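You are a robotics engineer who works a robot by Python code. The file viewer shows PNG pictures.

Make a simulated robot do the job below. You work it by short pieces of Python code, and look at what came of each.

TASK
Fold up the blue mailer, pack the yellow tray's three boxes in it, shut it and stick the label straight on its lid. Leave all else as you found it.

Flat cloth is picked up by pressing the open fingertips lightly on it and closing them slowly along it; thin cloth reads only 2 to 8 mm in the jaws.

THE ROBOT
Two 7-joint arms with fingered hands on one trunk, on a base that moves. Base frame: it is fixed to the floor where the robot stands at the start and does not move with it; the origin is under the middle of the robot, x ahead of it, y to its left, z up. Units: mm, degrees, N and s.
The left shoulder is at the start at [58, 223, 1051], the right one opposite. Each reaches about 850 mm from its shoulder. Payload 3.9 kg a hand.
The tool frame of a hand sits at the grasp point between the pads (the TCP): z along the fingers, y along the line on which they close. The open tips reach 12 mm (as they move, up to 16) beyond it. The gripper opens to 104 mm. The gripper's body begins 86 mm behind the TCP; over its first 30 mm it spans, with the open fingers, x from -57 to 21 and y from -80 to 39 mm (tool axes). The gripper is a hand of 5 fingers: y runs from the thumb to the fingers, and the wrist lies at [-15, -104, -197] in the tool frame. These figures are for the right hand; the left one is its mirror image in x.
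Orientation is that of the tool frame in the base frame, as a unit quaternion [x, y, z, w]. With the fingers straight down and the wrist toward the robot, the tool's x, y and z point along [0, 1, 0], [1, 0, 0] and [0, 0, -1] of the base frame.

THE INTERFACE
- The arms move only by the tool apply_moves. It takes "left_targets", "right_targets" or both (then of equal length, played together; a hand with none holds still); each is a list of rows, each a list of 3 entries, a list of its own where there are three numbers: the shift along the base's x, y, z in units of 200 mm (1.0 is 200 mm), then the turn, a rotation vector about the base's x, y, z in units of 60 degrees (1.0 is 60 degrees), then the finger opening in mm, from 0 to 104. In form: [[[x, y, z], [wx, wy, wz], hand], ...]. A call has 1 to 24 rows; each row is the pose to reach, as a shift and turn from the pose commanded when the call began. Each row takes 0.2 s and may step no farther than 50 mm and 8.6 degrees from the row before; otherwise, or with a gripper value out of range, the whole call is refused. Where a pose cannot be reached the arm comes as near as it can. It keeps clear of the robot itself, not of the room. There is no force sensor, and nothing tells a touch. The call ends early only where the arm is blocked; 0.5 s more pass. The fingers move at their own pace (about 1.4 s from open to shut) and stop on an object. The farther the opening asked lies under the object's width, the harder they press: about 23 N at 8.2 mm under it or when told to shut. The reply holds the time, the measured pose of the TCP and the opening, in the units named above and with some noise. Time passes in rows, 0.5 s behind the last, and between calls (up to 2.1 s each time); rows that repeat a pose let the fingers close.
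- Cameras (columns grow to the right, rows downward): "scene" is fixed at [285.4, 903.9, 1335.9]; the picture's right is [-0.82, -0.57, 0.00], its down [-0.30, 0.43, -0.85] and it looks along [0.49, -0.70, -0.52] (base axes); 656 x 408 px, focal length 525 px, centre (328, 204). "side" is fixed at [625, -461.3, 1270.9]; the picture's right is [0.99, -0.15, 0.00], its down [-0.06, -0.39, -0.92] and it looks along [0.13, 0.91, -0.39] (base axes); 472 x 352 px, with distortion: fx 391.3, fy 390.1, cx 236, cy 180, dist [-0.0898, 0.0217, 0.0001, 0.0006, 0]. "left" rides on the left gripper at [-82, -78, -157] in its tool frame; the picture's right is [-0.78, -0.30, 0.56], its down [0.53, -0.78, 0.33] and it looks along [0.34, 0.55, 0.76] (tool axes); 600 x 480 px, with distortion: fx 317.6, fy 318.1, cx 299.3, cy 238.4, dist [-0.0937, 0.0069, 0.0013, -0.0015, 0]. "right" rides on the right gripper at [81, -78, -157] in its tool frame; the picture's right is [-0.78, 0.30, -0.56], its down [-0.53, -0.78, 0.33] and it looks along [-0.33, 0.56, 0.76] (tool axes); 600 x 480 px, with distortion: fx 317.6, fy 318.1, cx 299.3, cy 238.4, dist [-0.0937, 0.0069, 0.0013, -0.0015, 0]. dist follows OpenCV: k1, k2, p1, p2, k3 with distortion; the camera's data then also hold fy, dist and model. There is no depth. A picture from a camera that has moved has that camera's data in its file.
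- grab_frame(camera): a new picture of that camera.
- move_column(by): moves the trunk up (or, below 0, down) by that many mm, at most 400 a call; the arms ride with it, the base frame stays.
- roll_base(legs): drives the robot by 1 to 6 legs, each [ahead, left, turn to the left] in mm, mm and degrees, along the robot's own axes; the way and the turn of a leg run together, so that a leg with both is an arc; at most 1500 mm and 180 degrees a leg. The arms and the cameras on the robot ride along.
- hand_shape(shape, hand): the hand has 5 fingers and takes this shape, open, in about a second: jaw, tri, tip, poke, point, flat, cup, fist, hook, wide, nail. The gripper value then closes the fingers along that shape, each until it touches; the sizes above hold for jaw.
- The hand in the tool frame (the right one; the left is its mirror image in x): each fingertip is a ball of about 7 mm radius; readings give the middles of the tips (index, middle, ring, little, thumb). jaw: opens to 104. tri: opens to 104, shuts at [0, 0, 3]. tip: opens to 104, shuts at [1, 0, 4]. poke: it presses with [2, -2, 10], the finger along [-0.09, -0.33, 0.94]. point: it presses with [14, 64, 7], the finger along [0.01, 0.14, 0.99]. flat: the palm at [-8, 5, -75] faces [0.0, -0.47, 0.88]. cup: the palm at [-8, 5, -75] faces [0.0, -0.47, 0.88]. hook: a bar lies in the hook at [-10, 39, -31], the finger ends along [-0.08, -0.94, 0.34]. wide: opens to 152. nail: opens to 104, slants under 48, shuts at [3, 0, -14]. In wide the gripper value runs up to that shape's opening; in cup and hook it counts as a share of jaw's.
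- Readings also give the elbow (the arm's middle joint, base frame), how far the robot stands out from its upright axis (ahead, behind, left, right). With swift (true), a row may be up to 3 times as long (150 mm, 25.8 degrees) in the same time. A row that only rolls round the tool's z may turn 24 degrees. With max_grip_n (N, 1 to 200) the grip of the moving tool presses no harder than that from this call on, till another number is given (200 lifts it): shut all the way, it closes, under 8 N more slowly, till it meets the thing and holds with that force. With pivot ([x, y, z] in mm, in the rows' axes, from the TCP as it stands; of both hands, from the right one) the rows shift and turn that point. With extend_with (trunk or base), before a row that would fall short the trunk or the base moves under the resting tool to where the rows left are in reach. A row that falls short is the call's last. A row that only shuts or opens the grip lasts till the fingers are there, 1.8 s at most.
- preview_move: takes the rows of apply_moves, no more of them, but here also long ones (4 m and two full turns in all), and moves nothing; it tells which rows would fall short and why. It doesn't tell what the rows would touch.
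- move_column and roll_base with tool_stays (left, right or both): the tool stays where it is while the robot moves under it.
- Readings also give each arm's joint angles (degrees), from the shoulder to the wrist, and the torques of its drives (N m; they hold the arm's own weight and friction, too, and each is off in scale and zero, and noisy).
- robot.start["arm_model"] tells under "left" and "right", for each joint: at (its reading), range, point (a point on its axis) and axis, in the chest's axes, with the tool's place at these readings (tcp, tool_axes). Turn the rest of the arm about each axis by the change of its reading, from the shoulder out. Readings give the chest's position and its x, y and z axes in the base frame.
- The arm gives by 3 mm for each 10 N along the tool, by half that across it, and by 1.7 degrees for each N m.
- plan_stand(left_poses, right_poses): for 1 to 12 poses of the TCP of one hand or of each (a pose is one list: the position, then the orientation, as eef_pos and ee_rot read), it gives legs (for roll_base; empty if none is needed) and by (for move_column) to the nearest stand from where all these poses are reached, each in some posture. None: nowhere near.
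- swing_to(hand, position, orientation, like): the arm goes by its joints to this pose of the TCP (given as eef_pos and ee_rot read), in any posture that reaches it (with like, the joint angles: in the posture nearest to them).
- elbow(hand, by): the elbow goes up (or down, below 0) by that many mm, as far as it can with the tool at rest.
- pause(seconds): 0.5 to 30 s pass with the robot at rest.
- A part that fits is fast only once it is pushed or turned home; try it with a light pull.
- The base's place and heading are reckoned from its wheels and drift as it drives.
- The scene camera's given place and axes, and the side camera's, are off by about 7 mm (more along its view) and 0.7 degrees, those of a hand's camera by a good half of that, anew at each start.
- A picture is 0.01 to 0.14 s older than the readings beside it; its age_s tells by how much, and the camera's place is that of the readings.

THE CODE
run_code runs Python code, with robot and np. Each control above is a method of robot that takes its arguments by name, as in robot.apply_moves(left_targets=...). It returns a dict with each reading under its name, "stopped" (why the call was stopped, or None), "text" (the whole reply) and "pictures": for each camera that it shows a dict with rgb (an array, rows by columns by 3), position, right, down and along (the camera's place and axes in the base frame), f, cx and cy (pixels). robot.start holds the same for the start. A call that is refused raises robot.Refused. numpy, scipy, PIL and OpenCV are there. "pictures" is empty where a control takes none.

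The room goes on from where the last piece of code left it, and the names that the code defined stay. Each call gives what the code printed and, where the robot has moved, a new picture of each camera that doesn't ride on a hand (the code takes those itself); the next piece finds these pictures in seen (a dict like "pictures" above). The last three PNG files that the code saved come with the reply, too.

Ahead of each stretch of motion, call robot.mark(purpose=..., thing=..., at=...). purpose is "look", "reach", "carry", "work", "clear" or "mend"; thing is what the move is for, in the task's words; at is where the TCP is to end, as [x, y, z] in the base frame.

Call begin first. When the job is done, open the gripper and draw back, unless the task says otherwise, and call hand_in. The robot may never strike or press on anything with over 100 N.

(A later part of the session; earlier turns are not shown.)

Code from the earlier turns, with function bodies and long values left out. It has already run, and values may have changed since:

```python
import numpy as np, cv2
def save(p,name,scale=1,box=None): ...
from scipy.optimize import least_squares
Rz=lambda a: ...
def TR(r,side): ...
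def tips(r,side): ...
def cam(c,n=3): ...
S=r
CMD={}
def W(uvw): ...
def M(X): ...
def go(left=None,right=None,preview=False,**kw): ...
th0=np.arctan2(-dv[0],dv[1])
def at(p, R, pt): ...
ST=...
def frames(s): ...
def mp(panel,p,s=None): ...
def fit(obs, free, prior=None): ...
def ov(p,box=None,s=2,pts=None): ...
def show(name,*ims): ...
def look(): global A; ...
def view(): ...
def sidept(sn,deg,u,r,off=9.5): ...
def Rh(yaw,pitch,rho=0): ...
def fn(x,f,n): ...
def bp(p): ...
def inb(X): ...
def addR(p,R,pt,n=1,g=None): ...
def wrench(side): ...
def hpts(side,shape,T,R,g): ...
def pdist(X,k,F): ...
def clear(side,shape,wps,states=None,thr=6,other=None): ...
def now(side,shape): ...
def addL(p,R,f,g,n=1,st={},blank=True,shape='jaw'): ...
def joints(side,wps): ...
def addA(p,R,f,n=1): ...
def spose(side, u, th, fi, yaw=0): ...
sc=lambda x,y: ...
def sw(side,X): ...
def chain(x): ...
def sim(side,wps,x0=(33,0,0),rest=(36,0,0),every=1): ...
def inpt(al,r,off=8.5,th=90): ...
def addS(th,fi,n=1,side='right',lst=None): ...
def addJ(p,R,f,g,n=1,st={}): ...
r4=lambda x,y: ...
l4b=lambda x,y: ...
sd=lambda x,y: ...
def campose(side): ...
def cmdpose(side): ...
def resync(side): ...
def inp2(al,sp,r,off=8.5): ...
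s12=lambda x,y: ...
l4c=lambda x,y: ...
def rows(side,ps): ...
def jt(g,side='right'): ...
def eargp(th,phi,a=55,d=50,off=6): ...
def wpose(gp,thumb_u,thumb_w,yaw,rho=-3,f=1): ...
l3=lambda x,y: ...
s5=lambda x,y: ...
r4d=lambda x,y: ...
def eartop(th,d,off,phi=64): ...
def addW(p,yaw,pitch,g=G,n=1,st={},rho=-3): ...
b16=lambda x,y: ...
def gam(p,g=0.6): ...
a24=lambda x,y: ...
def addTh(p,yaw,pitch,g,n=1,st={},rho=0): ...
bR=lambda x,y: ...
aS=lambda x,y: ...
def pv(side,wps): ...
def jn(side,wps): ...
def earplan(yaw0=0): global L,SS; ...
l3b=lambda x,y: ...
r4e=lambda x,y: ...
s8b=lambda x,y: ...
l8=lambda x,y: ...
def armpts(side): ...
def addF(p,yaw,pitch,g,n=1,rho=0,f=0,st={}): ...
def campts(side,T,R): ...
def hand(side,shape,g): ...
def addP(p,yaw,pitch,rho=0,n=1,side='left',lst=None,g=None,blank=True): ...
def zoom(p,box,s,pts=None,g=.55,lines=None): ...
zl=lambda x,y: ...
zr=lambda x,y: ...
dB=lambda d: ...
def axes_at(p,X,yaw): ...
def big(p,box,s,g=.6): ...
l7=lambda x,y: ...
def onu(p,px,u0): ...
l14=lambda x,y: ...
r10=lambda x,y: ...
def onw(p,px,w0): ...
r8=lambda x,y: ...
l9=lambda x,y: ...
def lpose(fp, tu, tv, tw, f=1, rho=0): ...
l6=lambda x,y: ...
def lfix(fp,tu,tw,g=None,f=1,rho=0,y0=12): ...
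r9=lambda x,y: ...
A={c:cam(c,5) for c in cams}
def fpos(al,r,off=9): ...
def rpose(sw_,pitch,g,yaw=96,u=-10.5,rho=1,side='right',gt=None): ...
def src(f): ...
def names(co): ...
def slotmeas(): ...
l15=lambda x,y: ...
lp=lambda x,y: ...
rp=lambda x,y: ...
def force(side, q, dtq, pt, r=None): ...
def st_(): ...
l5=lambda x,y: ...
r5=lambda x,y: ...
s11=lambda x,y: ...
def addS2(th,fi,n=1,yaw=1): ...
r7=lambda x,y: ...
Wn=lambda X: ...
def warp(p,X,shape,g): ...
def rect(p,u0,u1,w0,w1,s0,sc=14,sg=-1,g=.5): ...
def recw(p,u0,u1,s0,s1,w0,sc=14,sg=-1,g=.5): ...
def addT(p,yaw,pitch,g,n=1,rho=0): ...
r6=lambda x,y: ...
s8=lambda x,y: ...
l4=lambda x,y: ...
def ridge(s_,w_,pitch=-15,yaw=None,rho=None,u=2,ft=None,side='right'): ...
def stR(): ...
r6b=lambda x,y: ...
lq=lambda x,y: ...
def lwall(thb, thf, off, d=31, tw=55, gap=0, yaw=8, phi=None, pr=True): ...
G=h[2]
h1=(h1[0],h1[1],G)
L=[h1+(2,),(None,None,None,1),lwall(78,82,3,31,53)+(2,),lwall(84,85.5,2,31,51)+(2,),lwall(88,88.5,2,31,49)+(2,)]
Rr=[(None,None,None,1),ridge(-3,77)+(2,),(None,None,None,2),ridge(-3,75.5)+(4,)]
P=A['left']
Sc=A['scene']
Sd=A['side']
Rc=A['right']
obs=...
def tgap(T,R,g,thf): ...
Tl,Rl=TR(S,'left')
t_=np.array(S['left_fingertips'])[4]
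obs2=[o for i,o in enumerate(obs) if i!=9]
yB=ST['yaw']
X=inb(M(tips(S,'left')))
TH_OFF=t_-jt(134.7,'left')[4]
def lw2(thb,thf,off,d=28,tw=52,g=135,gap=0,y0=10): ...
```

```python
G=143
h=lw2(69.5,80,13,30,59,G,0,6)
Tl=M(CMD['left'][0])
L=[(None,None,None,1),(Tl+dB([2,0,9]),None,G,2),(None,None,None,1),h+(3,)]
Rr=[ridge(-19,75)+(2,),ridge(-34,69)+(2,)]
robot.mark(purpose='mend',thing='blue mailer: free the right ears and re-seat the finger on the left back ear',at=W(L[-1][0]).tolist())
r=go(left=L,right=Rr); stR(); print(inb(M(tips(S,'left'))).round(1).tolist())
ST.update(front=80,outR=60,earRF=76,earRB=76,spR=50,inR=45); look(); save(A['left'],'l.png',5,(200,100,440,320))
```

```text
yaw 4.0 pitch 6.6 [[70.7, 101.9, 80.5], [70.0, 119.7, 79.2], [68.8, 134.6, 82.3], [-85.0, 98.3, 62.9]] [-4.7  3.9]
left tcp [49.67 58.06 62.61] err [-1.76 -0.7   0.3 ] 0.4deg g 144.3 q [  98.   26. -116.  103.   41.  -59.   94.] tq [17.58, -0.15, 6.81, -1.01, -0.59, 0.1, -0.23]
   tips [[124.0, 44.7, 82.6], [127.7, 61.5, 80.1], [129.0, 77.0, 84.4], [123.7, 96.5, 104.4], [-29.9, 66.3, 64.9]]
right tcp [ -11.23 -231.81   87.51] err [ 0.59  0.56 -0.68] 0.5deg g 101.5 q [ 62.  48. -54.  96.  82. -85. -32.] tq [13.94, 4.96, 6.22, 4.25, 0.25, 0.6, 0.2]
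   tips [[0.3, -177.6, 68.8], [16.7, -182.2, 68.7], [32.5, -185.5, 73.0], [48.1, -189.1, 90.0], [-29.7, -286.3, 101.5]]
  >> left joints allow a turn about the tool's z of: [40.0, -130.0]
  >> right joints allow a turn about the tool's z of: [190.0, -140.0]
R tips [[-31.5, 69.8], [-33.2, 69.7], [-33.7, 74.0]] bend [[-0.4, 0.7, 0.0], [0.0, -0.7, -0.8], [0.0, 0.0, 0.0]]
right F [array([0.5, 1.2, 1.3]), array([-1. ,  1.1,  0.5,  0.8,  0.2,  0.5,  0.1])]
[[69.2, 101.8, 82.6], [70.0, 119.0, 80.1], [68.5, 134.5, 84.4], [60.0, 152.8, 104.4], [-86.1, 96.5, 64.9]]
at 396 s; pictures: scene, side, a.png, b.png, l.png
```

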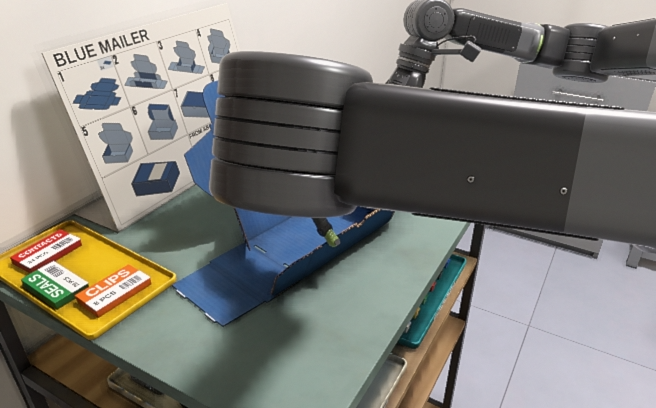

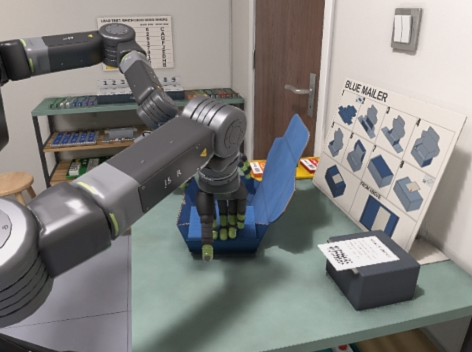

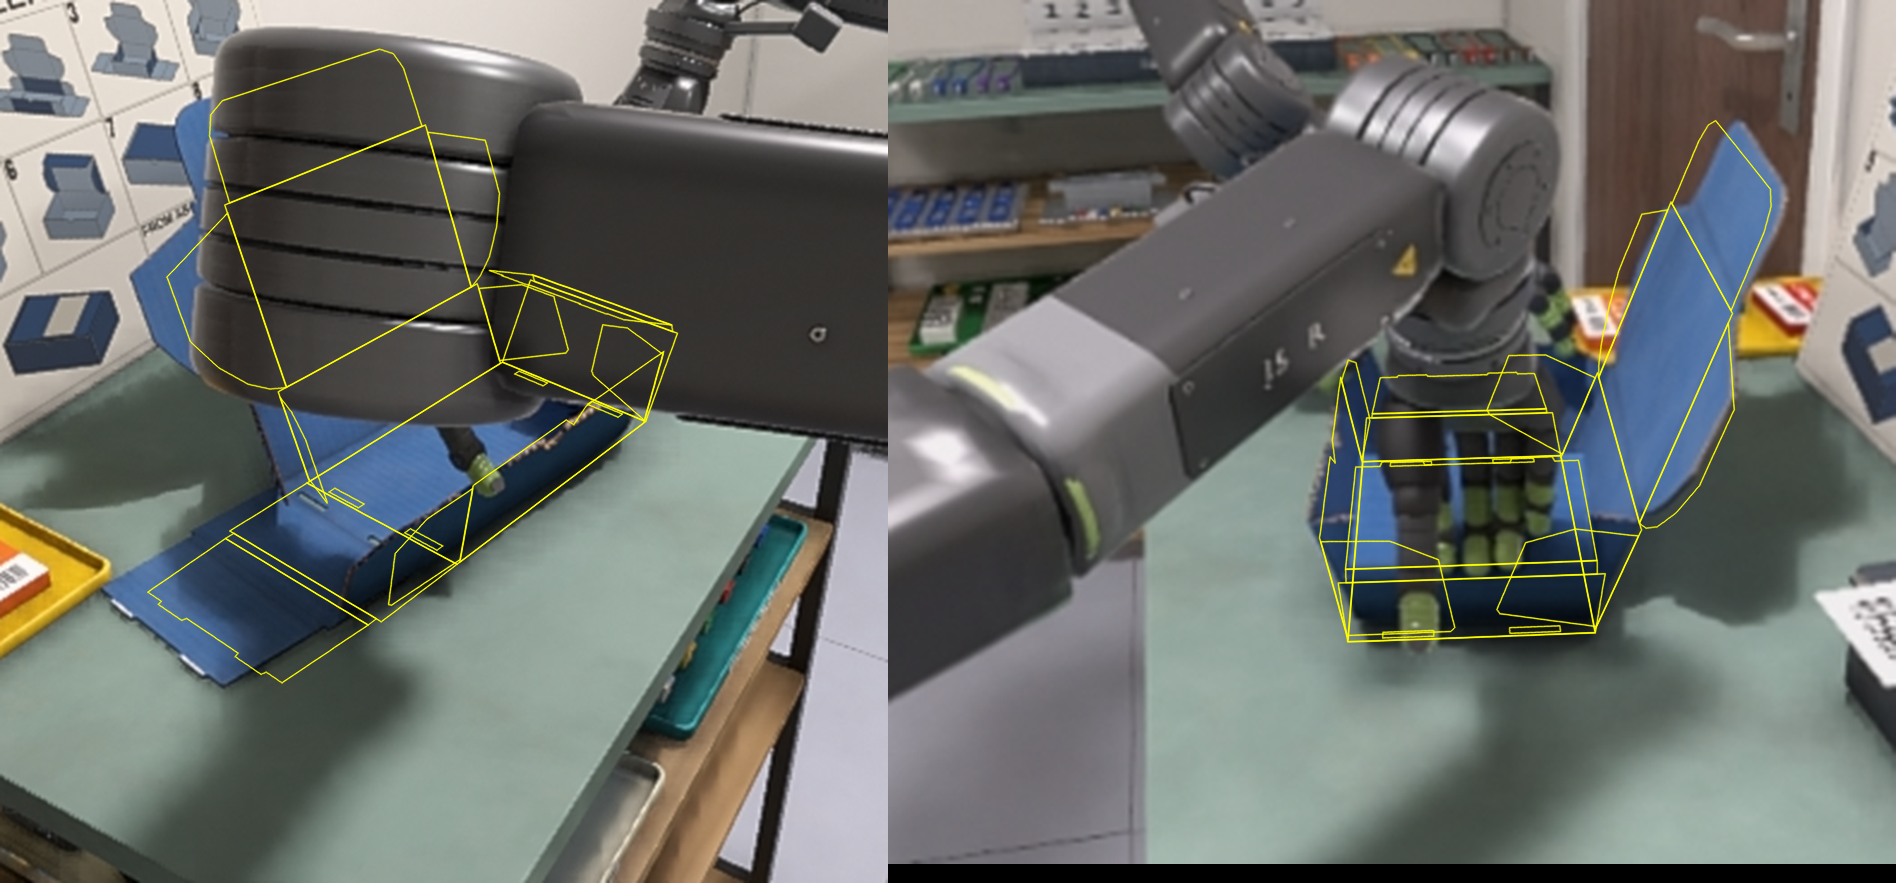

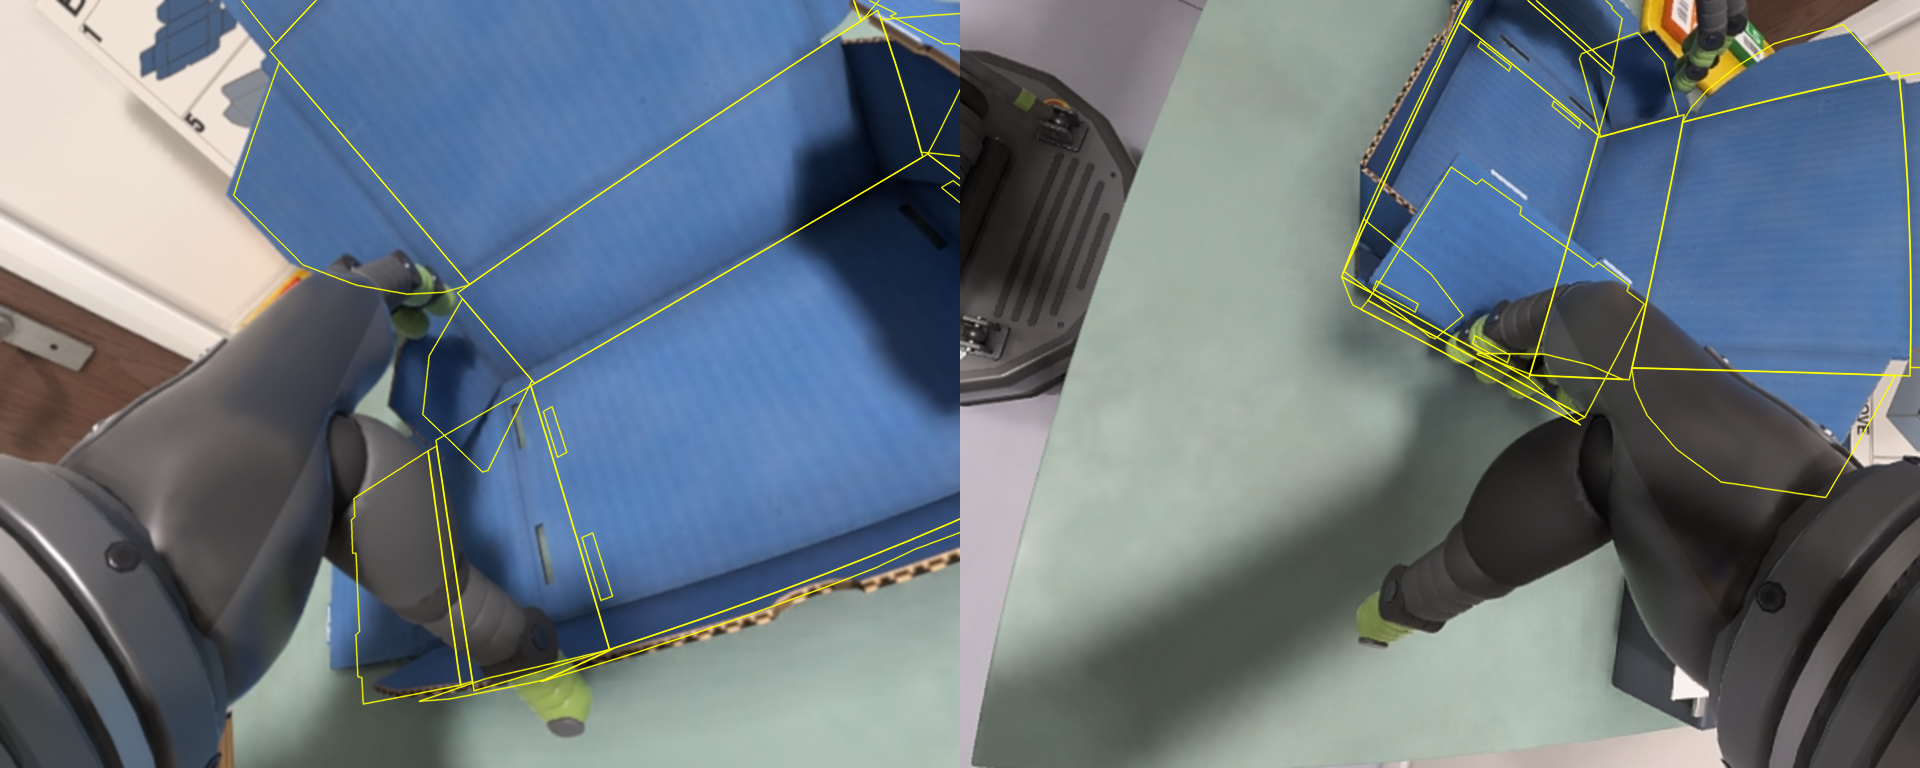

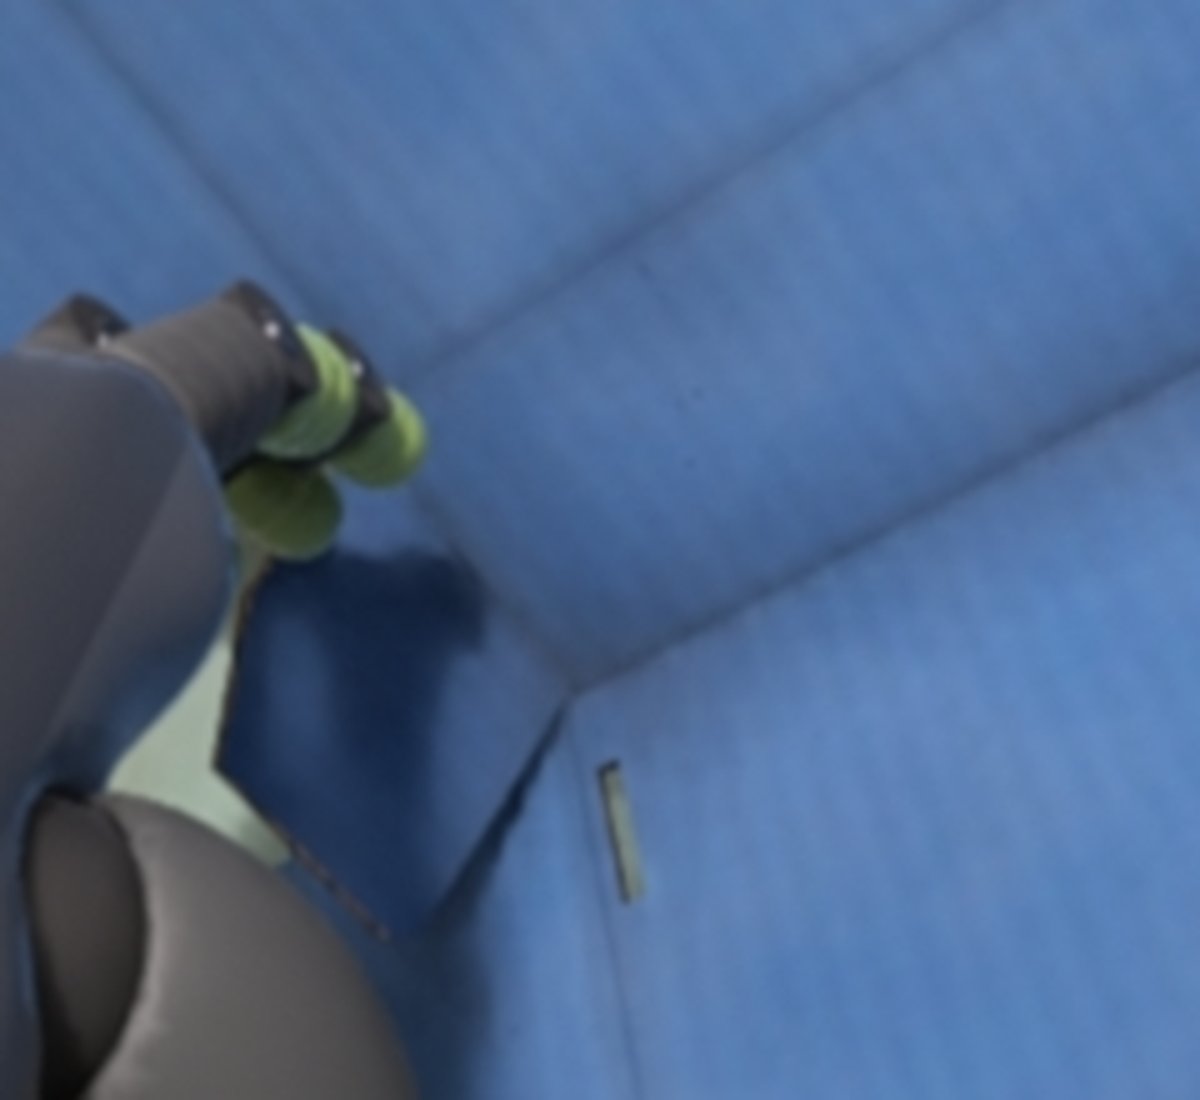

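```python
P=A['left']; Sc=cam('scene',8); Sd=cam('side',8); Rc=A['right']
ST.update(u=52,v=-24,yaw=-11,front=73,back=70,outR=52,spR=45,inR=55)
obs=[(P,l5(262,565),'earLB',(129.5,142.5,-1)),(P,l5(215,768),'earLB',(116.5,166.7,-1)),(P,l5(388,940),'earLB',(73,166.7,-1)),
(P,l5(572,692),'base',(67,106)),(P,l5(607,765),'base',(49,102)),(P,l5(632,902),'base',(21,102)),(P,b16(540,524),'base',(-21,102)),(P,b16(549,583),'base',(-49,102)),(P,b16(227,192),'dustL',(236,155.3)),(P,b16(331,668),'inL',(-60,248)),(P,b16(900,203),'base',(49,-102)),(P,b16(945,247),'base',(21,-102)),
(Rc,bR(1363,168),'front',(-134,-104.5,-1)),(Sc,a24(104,589),'inL',(60,248)),(Sc,a24(224,685),'inL',(-60,248)),(Sd,aS(1311,522),'front',(-134,-104.5,-1)),(Rc,bR(1459,154),'inR',(-60,-248,-1)),(Rc,bR(1493,171),'inR',(-46,-251,-1)),(Rc,bR(1632,280),'inR',(46,-251,-1)),(Rc,bR(1364,293),'outR',(-68,-176,-1)),(Sd,aS(1338,600),'outR',(-68,-176,-1))]
fit(obs,['u','v','yaw','front','back','earLB','lid','spR','inR','outR']); yB=ST['yaw']
print(inb(M(tips(S,'left'))).round(1).tolist()); stR(); print('flap corner',mp('inL',(60,248)))
view(); show('c.png',zoom(Sc,(10,200,210,330),6),big(Sd,(165,185,290,270),6,.5))
```

```text
{'u': 50.6, 'v': -25.0, 'yaw': -12.7, 'front': 69.3, 'back': 68.0, 'earLB': 62.7, 'lid': -0.7, 'spR': 100.3, 'inR': 0.1, 'outR': 47.9} res [[-3.6, 4.8], [0.1, -1.9], [1.1, -0.9], [-0.4, -0.1], [-0.5, -0.5], [0.4, -0.5], [-0.8, -0.0], [1.3, 0.0], [-0.1, -0.2], [0.9, 1.6], [1.2, -1.3], [-0.5, -2.6], [1.1, -2.5], [-0.4, 1.0], [0.3, 1.2], [-1.3, -0.6], [2.4, 1.8], [-0.7, -0.5], [-0.6, 0.7], [-3.8, -2.6], [1.3, -4.0]]
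[[56.2, 84.1, 82.6], [56.2, 101.3, 80.1], [54.0, 116.8, 84.4], [44.5, 134.6, 104.4], [-98.6, 71.3, 64.9]]
R tips [[-52.9, 69.8], [-53.8, 69.7], [-53.5, 74.0]] bend [[-0.4, 0.7, 0.0], [0.0, -0.7, -0.8], [0.0, 0.0, 0.0]]
right F [array([0.4, 1.2, 1.3]), array([-1. ,  1.1,  0.5,  0.8,  0.2,  0.5,  0.1])]
flap corner [163.79 203.71   0.  ]
at 396 s; pictures: a.png, b.png, c.png
```

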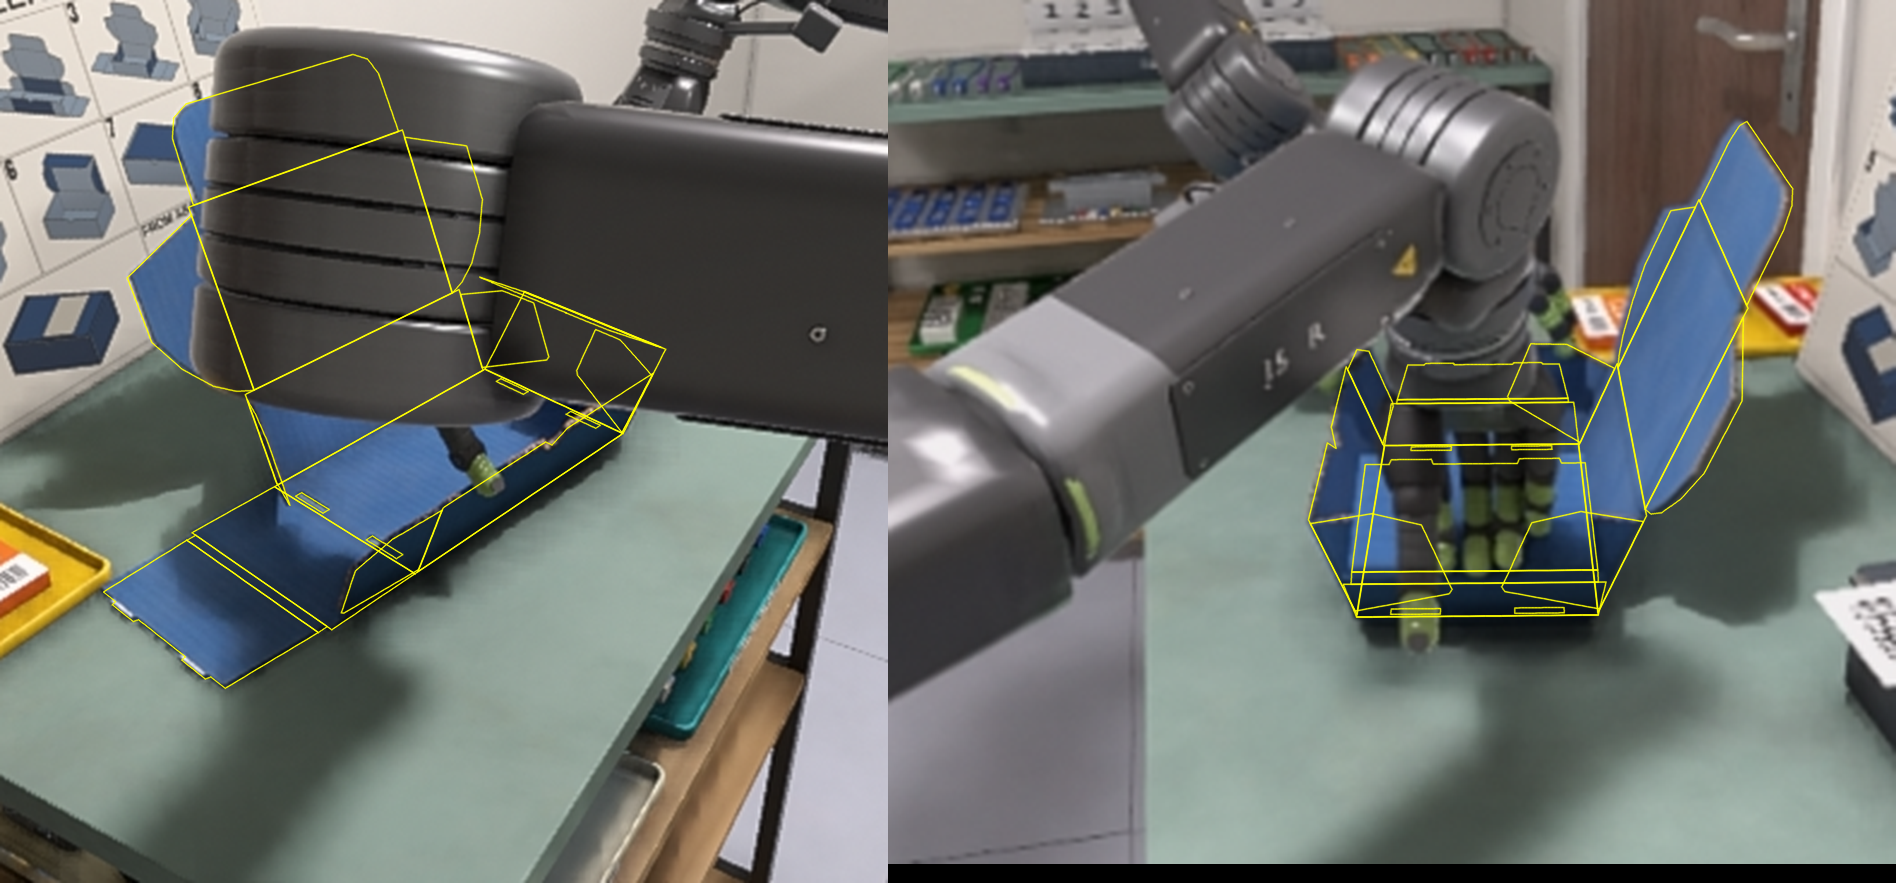

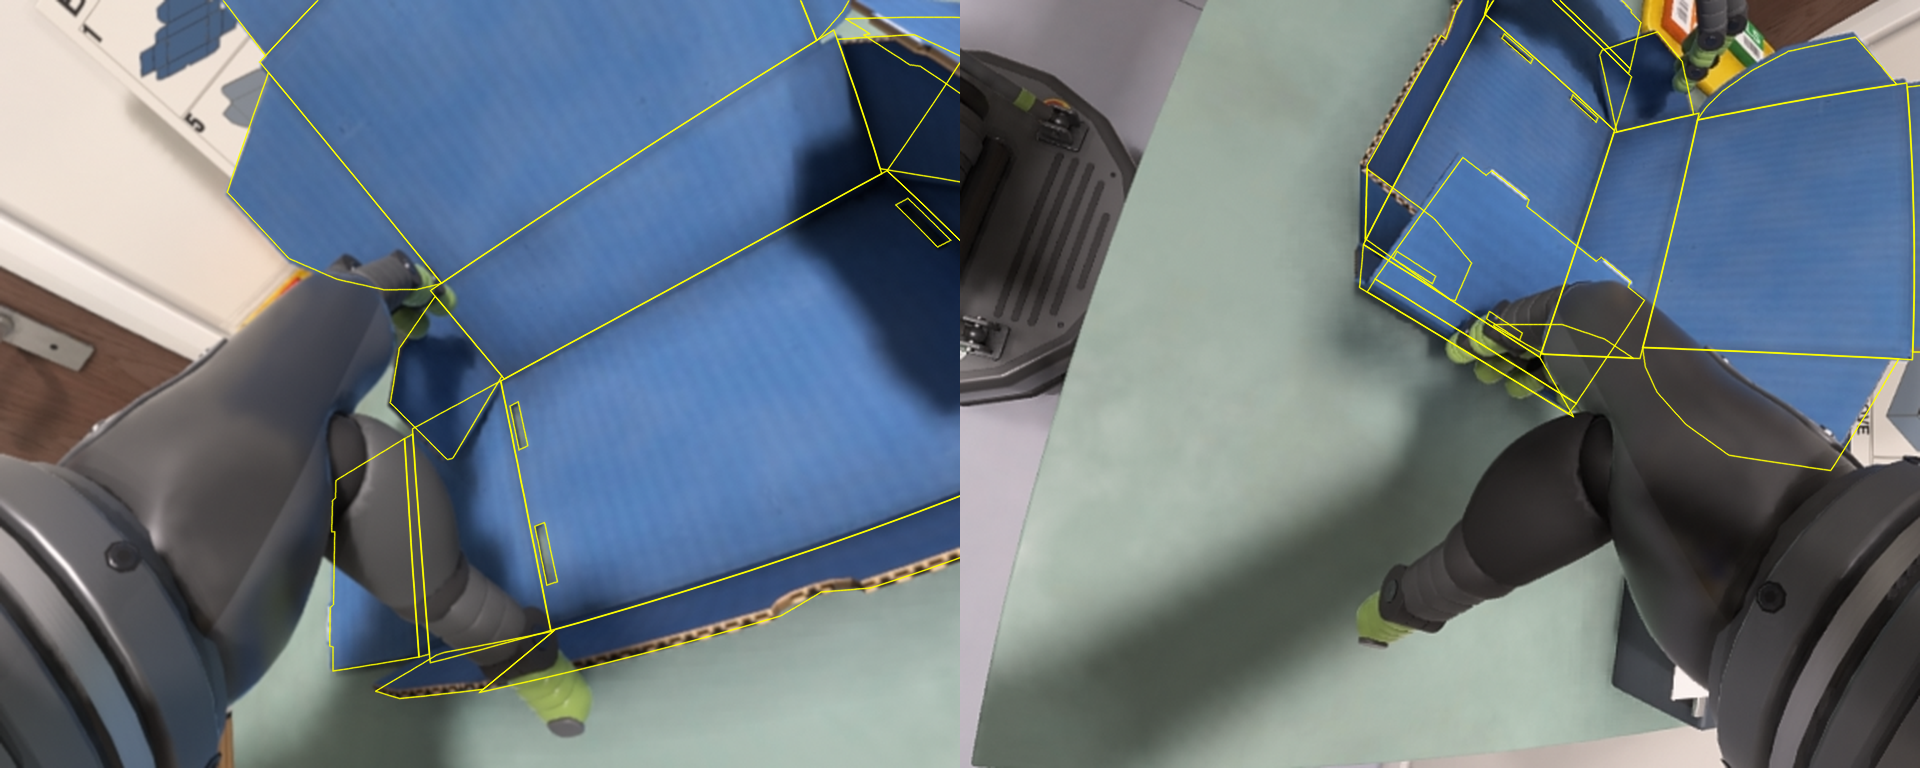

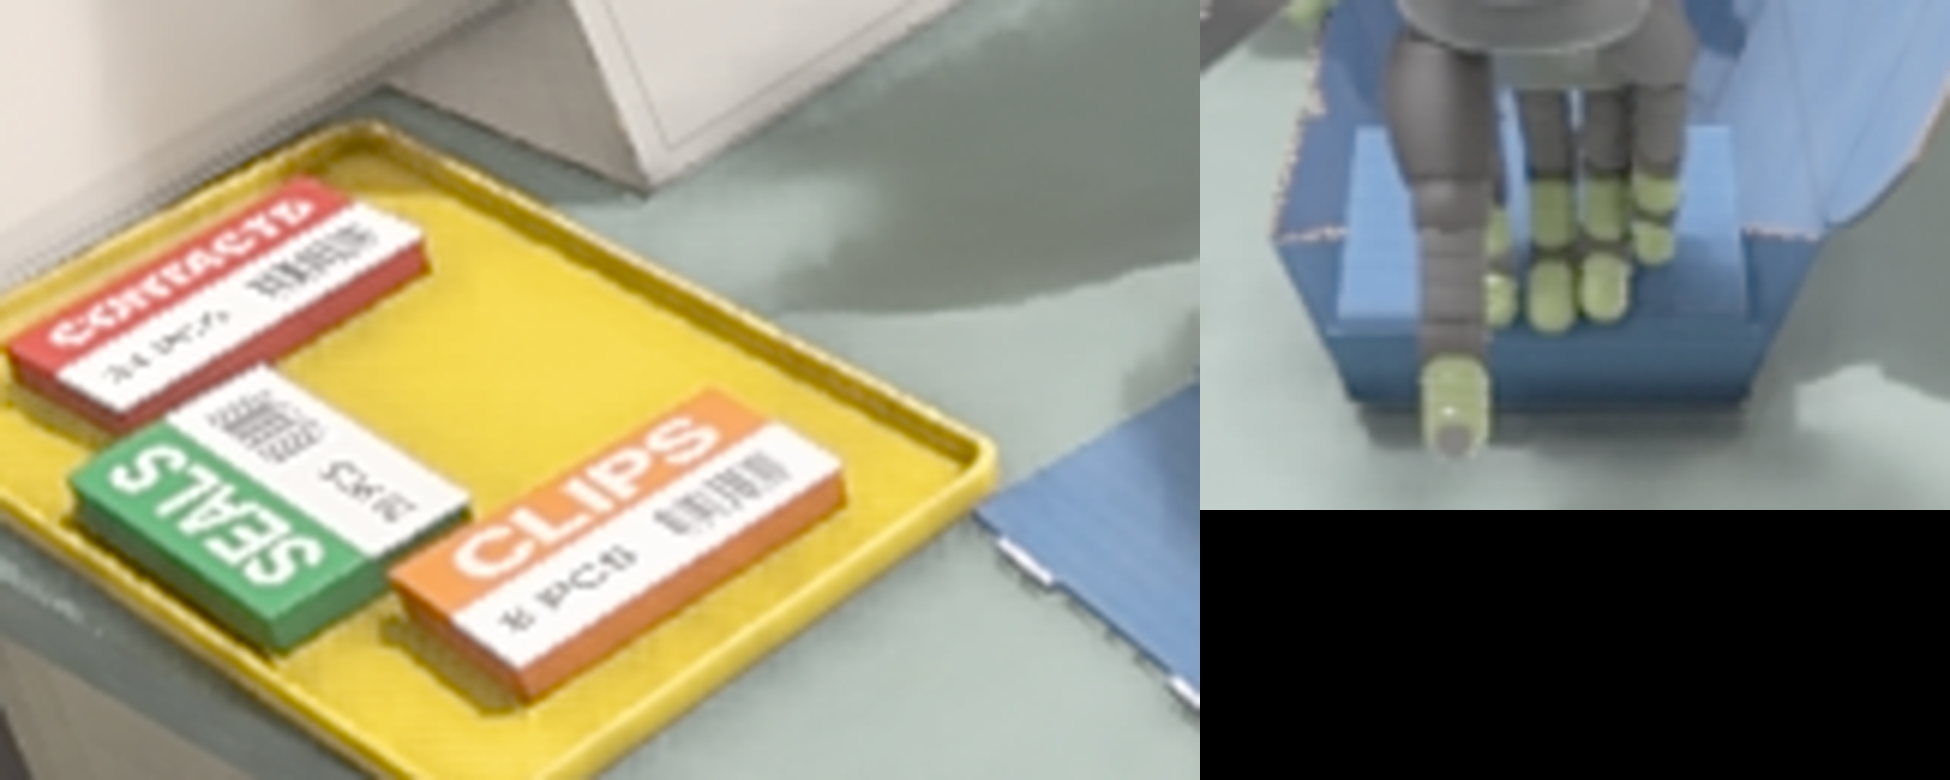

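```python
ST.update(spR=50,inR=50)
def lear(thb,off,yaw,pitch,d=29,g=None,sh=(0,0,0)):
    g=g or G; R=Rh(yB+yaw,pitch); t=jt(g,'left'); T=at(bp(eartop(thb,d,off,ST['earLB'])+sh),R,t[1]); print(inb(T+t@(Rz(th0).T@R).T)[[0,1,2,4]].round(1).tolist(),'gap %.1f'%tgap(T,R,g,ST['front'])); return T,R,g
Tl=M(CMD['left'][0])
L=[(Tl+dB([-2,4,14]),Rh(yB+7,3),G,1),lear(68,14,8,-1)+(2,)]
clear('left','jaw',L,None,thr=8,other=armpts('right'))
robot.mark(purpose='reach',thing='blue mailer: left back ear',at=W(L[-1][0]).tolist())
r=go(left=L); print(inb(M(tips(S,'left'))).round(1).tolist())
look(); P=A['left']; pts=[tips(S,'left')[1]]+[W(bp(eartop(68,d,0,ST['earLB']))) for d in (0,29,38)]
show('c.png',zoom(P,(220,120,380,300),6,pts),ov(A['scene'],(210,200,330,290),s=8))
```

```text
[[75.1, 101.0, 81.3], [73.0, 118.7, 79.9], [71.1, 133.5, 83.0], [-80.9, 86.5, 84.4]] gap 16.7
0 wp 0 {'front': (1.3, 't2')}
1 wp 1 {}
2 wp 1 {'earLB': (6.0, 'm2')}
left tcp [68.56 68.89 72.61] err [-1.47 -0.89 -0.59] 0.3deg g 144.3 q [ 102.   25. -116.   95.   59.  -56.   82.] tq [18.73, -0.46, 7.42, -1.11, -0.63, 0.28, -0.16]
   tips [[145.0, 56.6, 82.4], [148.2, 73.5, 79.7], [149.8, 89.0, 84.0], [146.9, 108.2, 104.7], [-10.1, 75.7, 85.5]]
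right tcp [ -10.84 -231.84   87.31] err [ 0.98  0.52 -0.88] 0.5deg g 101.5 q [ 62.  48. -53.  96.  82. -86. -32.] tq [13.9, 5.12, 6.18, 3.6, 0.32, 0.51, 0.14]
   tips [[0.7, -177.6, 68.6], [17.1, -182.2, 68.5], [32.9, -185.5, 72.8], [48.5, -189.1, 89.8], [-29.3, -286.4, 101.3]]
  >> left joints allow a turn about the tool's z of: [40.0, -120.0]
[[74.1, 100.4, 82.4], [73.5, 117.5, 79.7], [71.6, 133.0, 84.0], [64.5, 151.1, 104.7], [-81.4, 84.8, 85.5]]
at 397 s; pictures: scene, side, a.png, b.png, c.png
```

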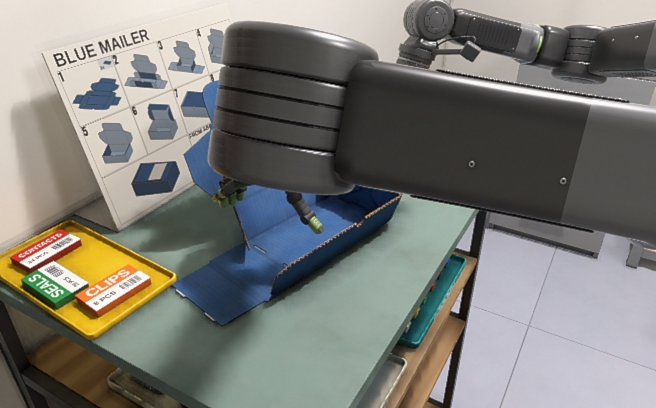

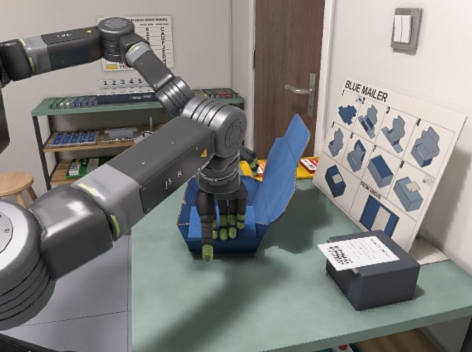

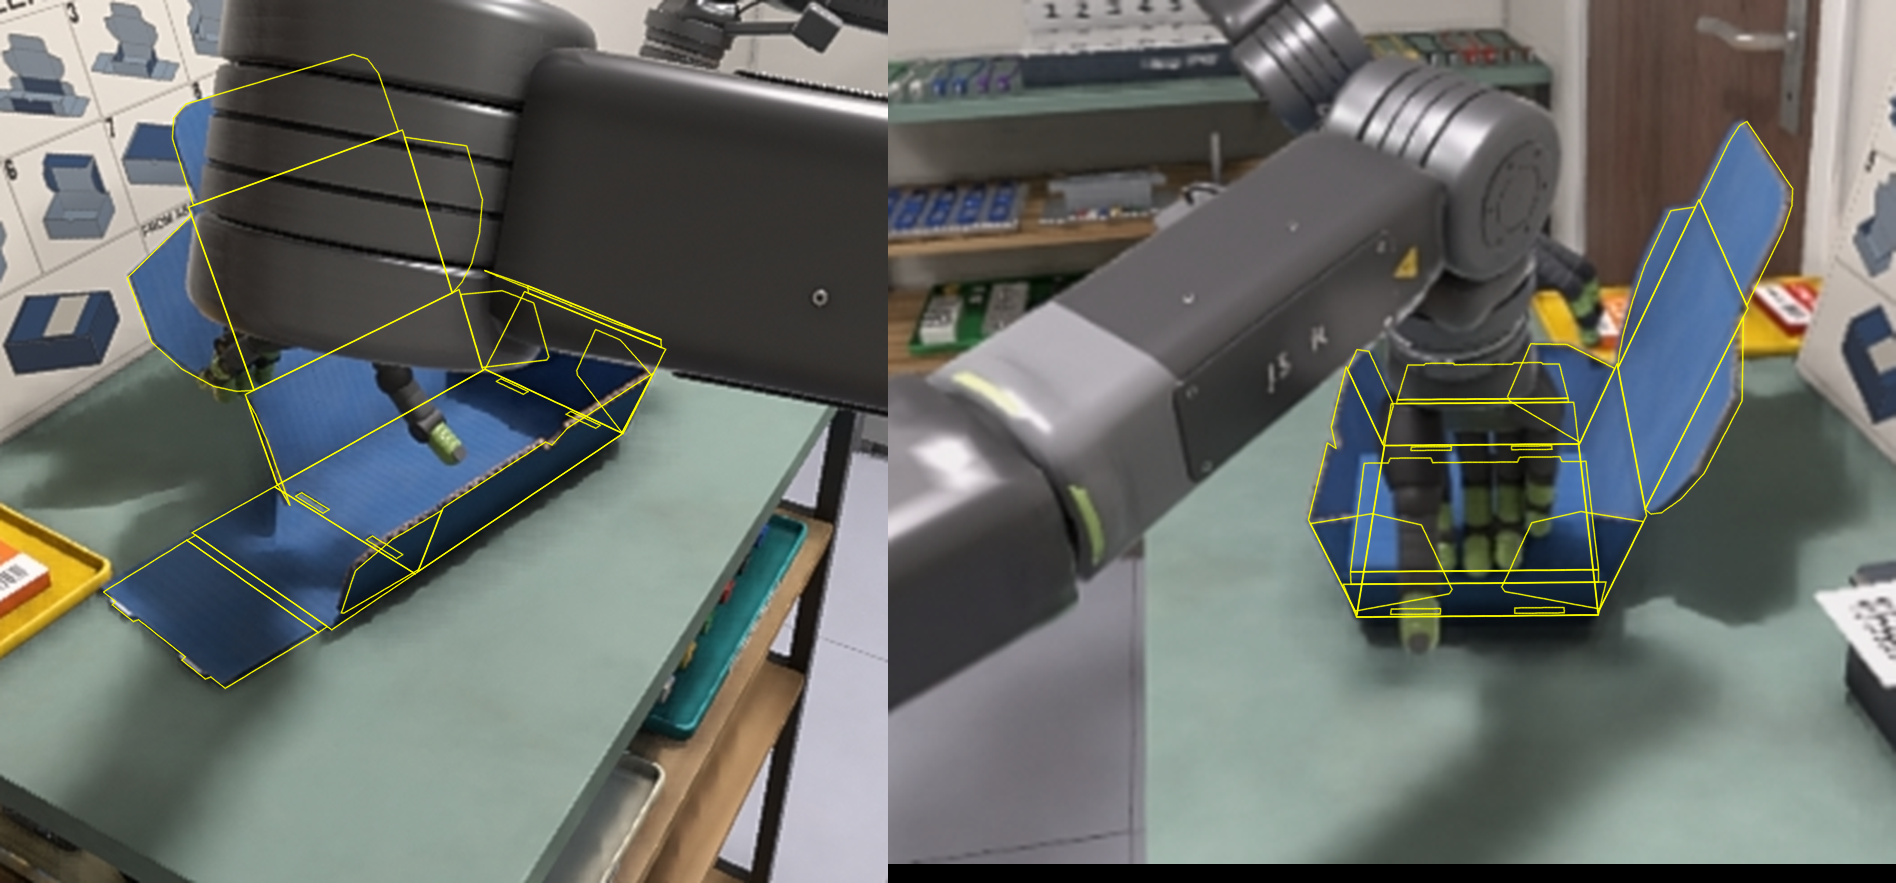

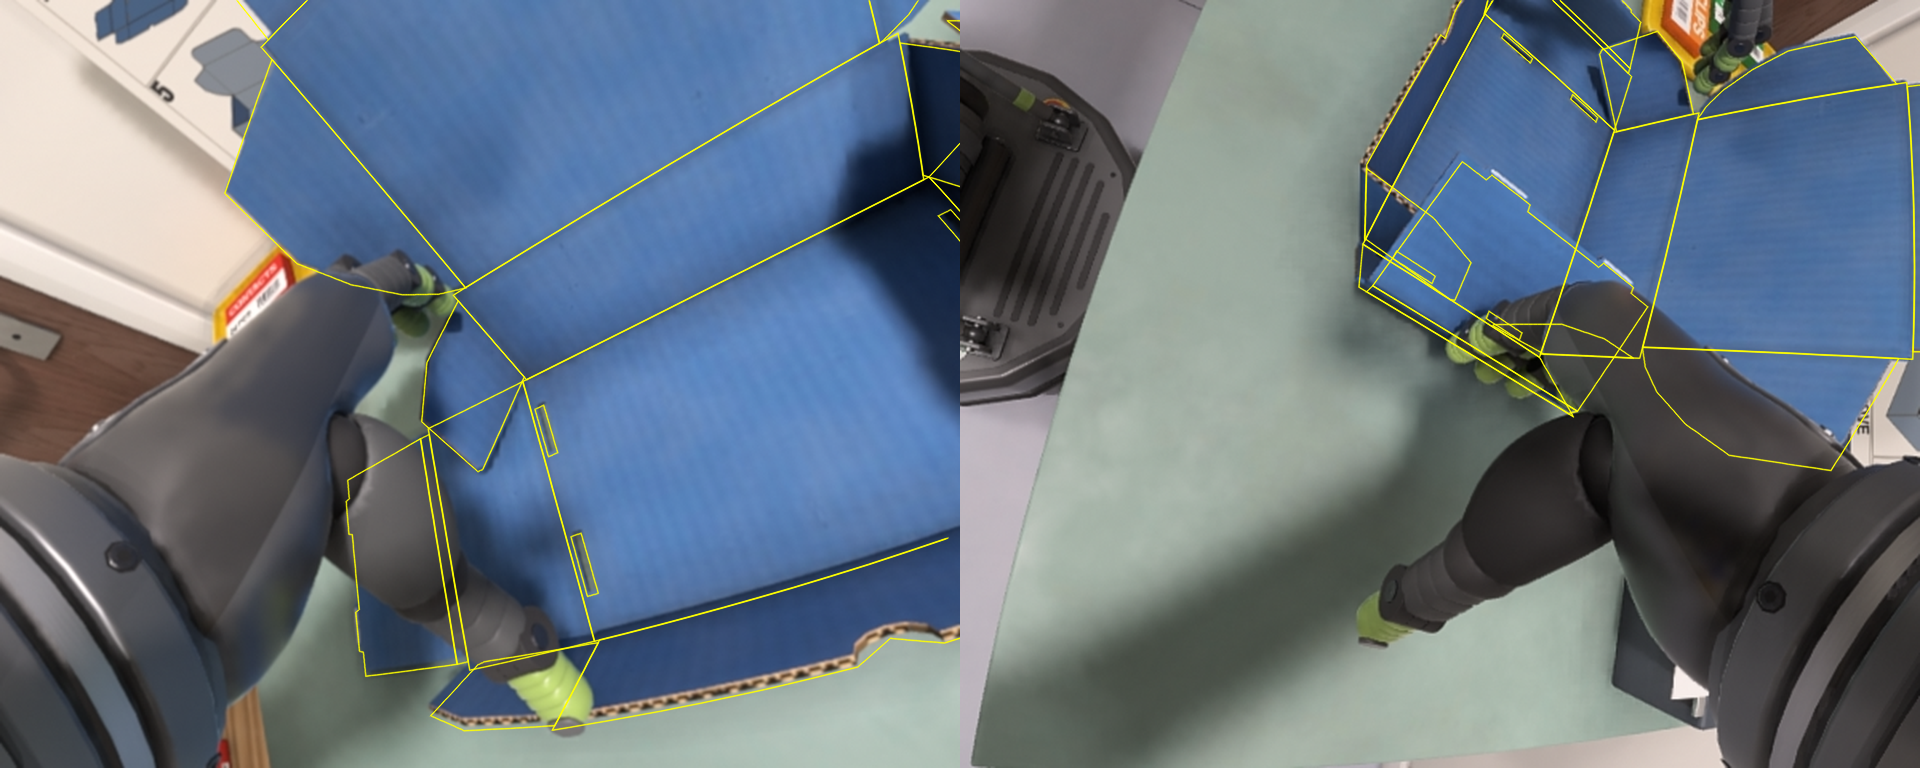

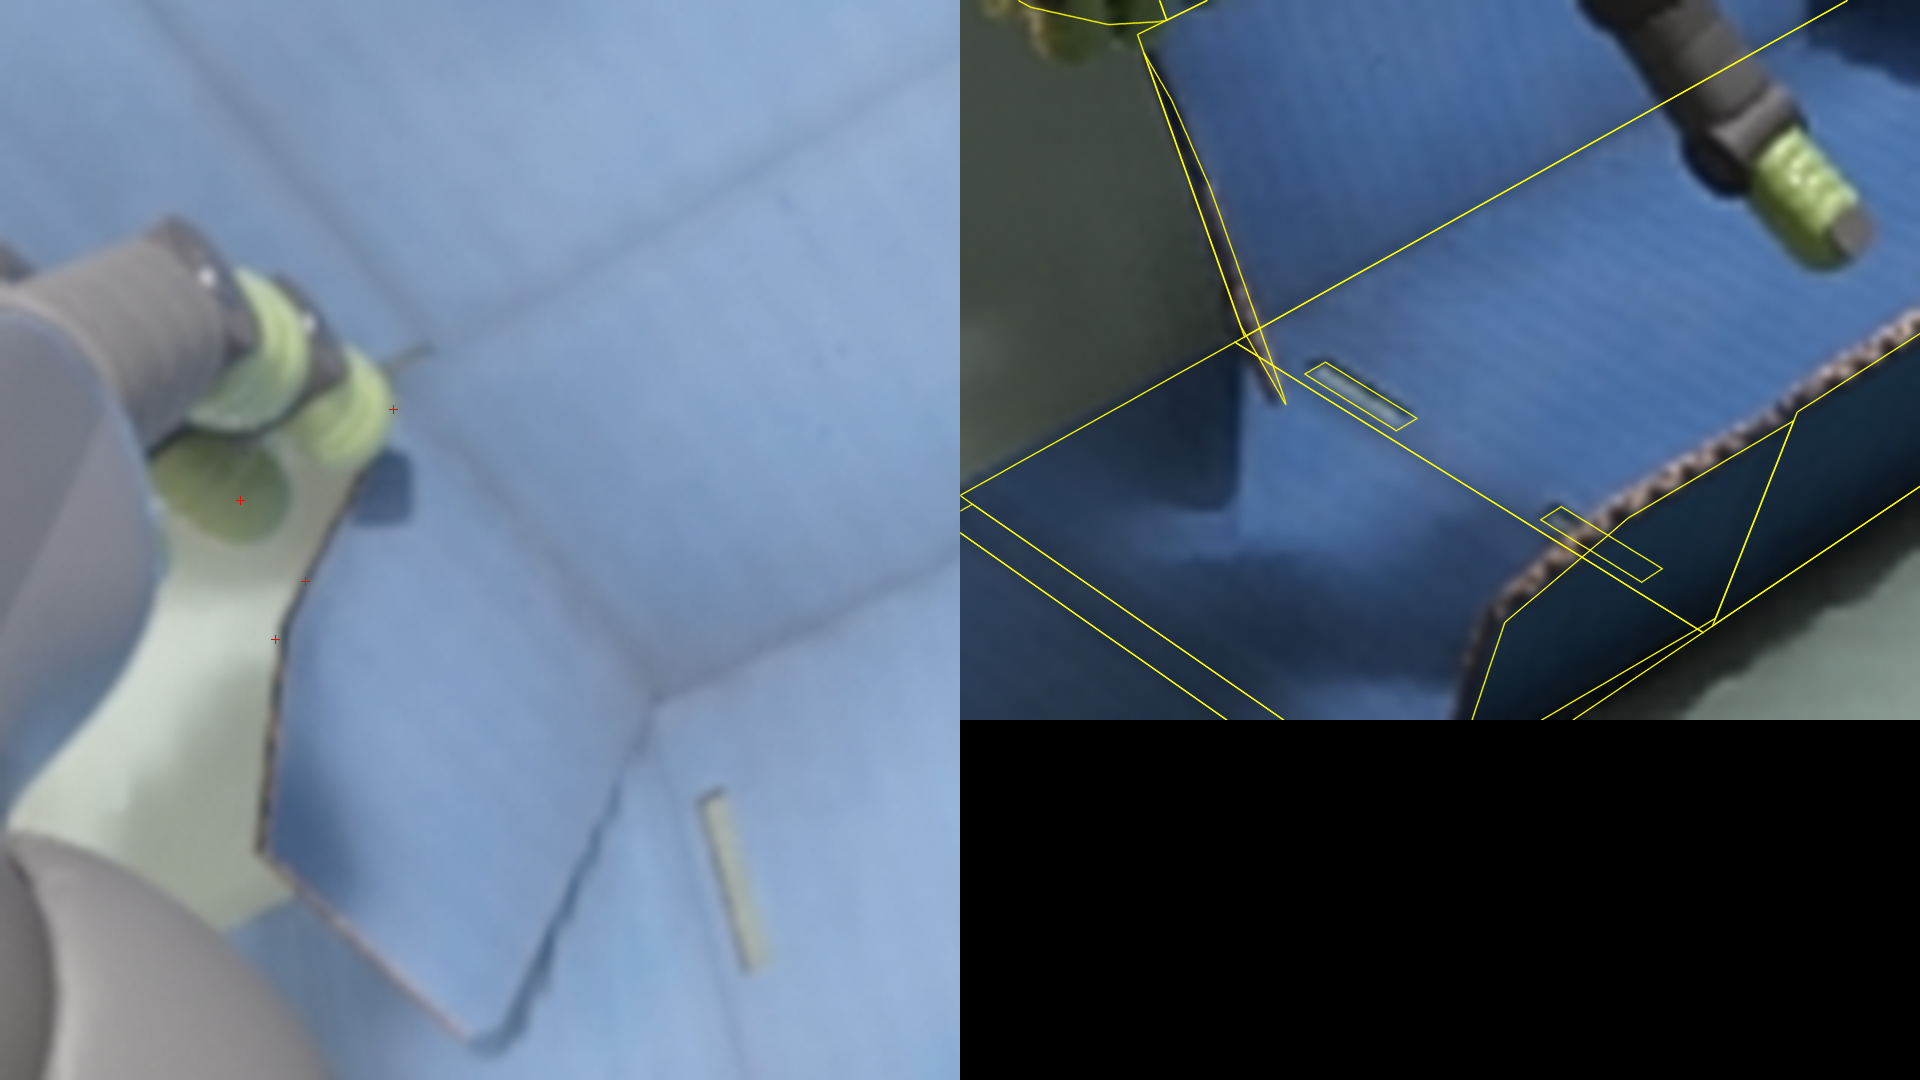

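```python
L=[lear(68,1,8,-1)+(2,),lear(75,0,8,-1)+(1,),lear(81,0,8,0)+(1,),lear(85,0,9,4)+(1,),lear(86,0,15,6.5)+(1,),lear(86,0,22,7)+(1,)]
h=lw2(86,86,0,29,45,G,0,28); L.append(h+(2,))
robot.mark(purpose='work',thing='blue mailer: hold the front and back walls upright',at=W(L[-1][0]).tolist())
r=go(left=L); print(inb(M(tips(S,'left'))).round(1).tolist()); stR()
ST.update(front=86,back=87); look(); save(A['left'],'l.png',5,(200,100,440,320))
```

```text
[[70.2, 101.0, 69.2], [68.1, 118.7, 67.9], [66.2, 133.5, 70.9], [-85.7, 86.5, 72.4]] gap 3.8
[[61.7, 101.0, 67.8], [59.6, 118.7, 66.4], [57.7, 133.5, 69.5], [-94.3, 86.5, 70.9]] gap 0.7
[[54.7, 101.0, 66.5], [52.7, 118.7, 65.2], [50.8, 133.5, 68.2], [-101.2, 86.4, 66.9]] gap 1.5
[[50.4, 101.1, 65.2], [48.2, 118.7, 63.9], [45.8, 133.5, 67.0], [-104.9, 83.8, 54.7]] gap 0.2
[[51.1, 101.4, 64.9], [47.1, 118.7, 63.6], [43.0, 133.1, 66.7], [-101.0, 68.1, 47.6]] gap -5.2
[[53.2, 102.0, 64.9], [47.1, 118.7, 63.6], [41.3, 132.5, 66.7], [-93.6, 50.5, 46.2]] gap -19.6
yaw 24.9 pitch 7.4 [[54.0, 102.3, 64.9], [47.1, 118.7, 63.6], [40.5, 132.2, 66.7], [-89.8, 43.5, 45.0]] [-0. -0.]
left tcp [49.59 54.76 50.31] err [-1.76  1.36  4.72] 0.9deg g 143.5 q [  96.   18. -116.   99.   44.  -73.  109.] tq [14.59, -1.87, 4.91, -0.84, -0.29, 0.49, 0.12]
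   tips [[122.7, 64.0, 67.4], [124.4, 80.1, 68.8], [115.0, 95.7, 67.7], [104.7, 112.0, 88.1], [-28.7, 43.7, 51.1]]
right tcp [ -11.63 -231.77   87.71] err [ 0.19  0.59 -0.48] 0.5deg g 103.1 q [ 62.  48. -54.  96.  82. -85. -32.] tq [13.95, 3.86, 5.72, 3.37, 0.27, 0.51, 0.13]
   tips [[-0.3, -178.2, 69.9], [15.7, -183.0, 68.5], [32.1, -185.4, 73.3], [47.7, -189.0, 90.3], [-30.1, -286.3, 101.6]]
  >> left joints allow a turn about the tool's z of: [60.0, -110.0]
[[50.8, 102.6, 67.4], [48.8, 118.8, 68.8], [36.3, 131.9, 67.7], [22.5, 145.5, 88.1], [-92.5, 49.5, 51.1]]
R tips [[-53.7, 70.9], [-54.8, 69.5], [-53.6, 74.3]] bend [[-0.4, -0.2, -0.6], [0.3, -1.6, -0.1], [0.0, 0.0, 0.0]]
right F [array([-0. ,  0.2,  2.7]), array([-0.5,  0.5,  0.4, -0.1,  0.2,  0.2, -0. ])]
at 399 s; pictures: scene, side, a.png, b.png, l.png
```

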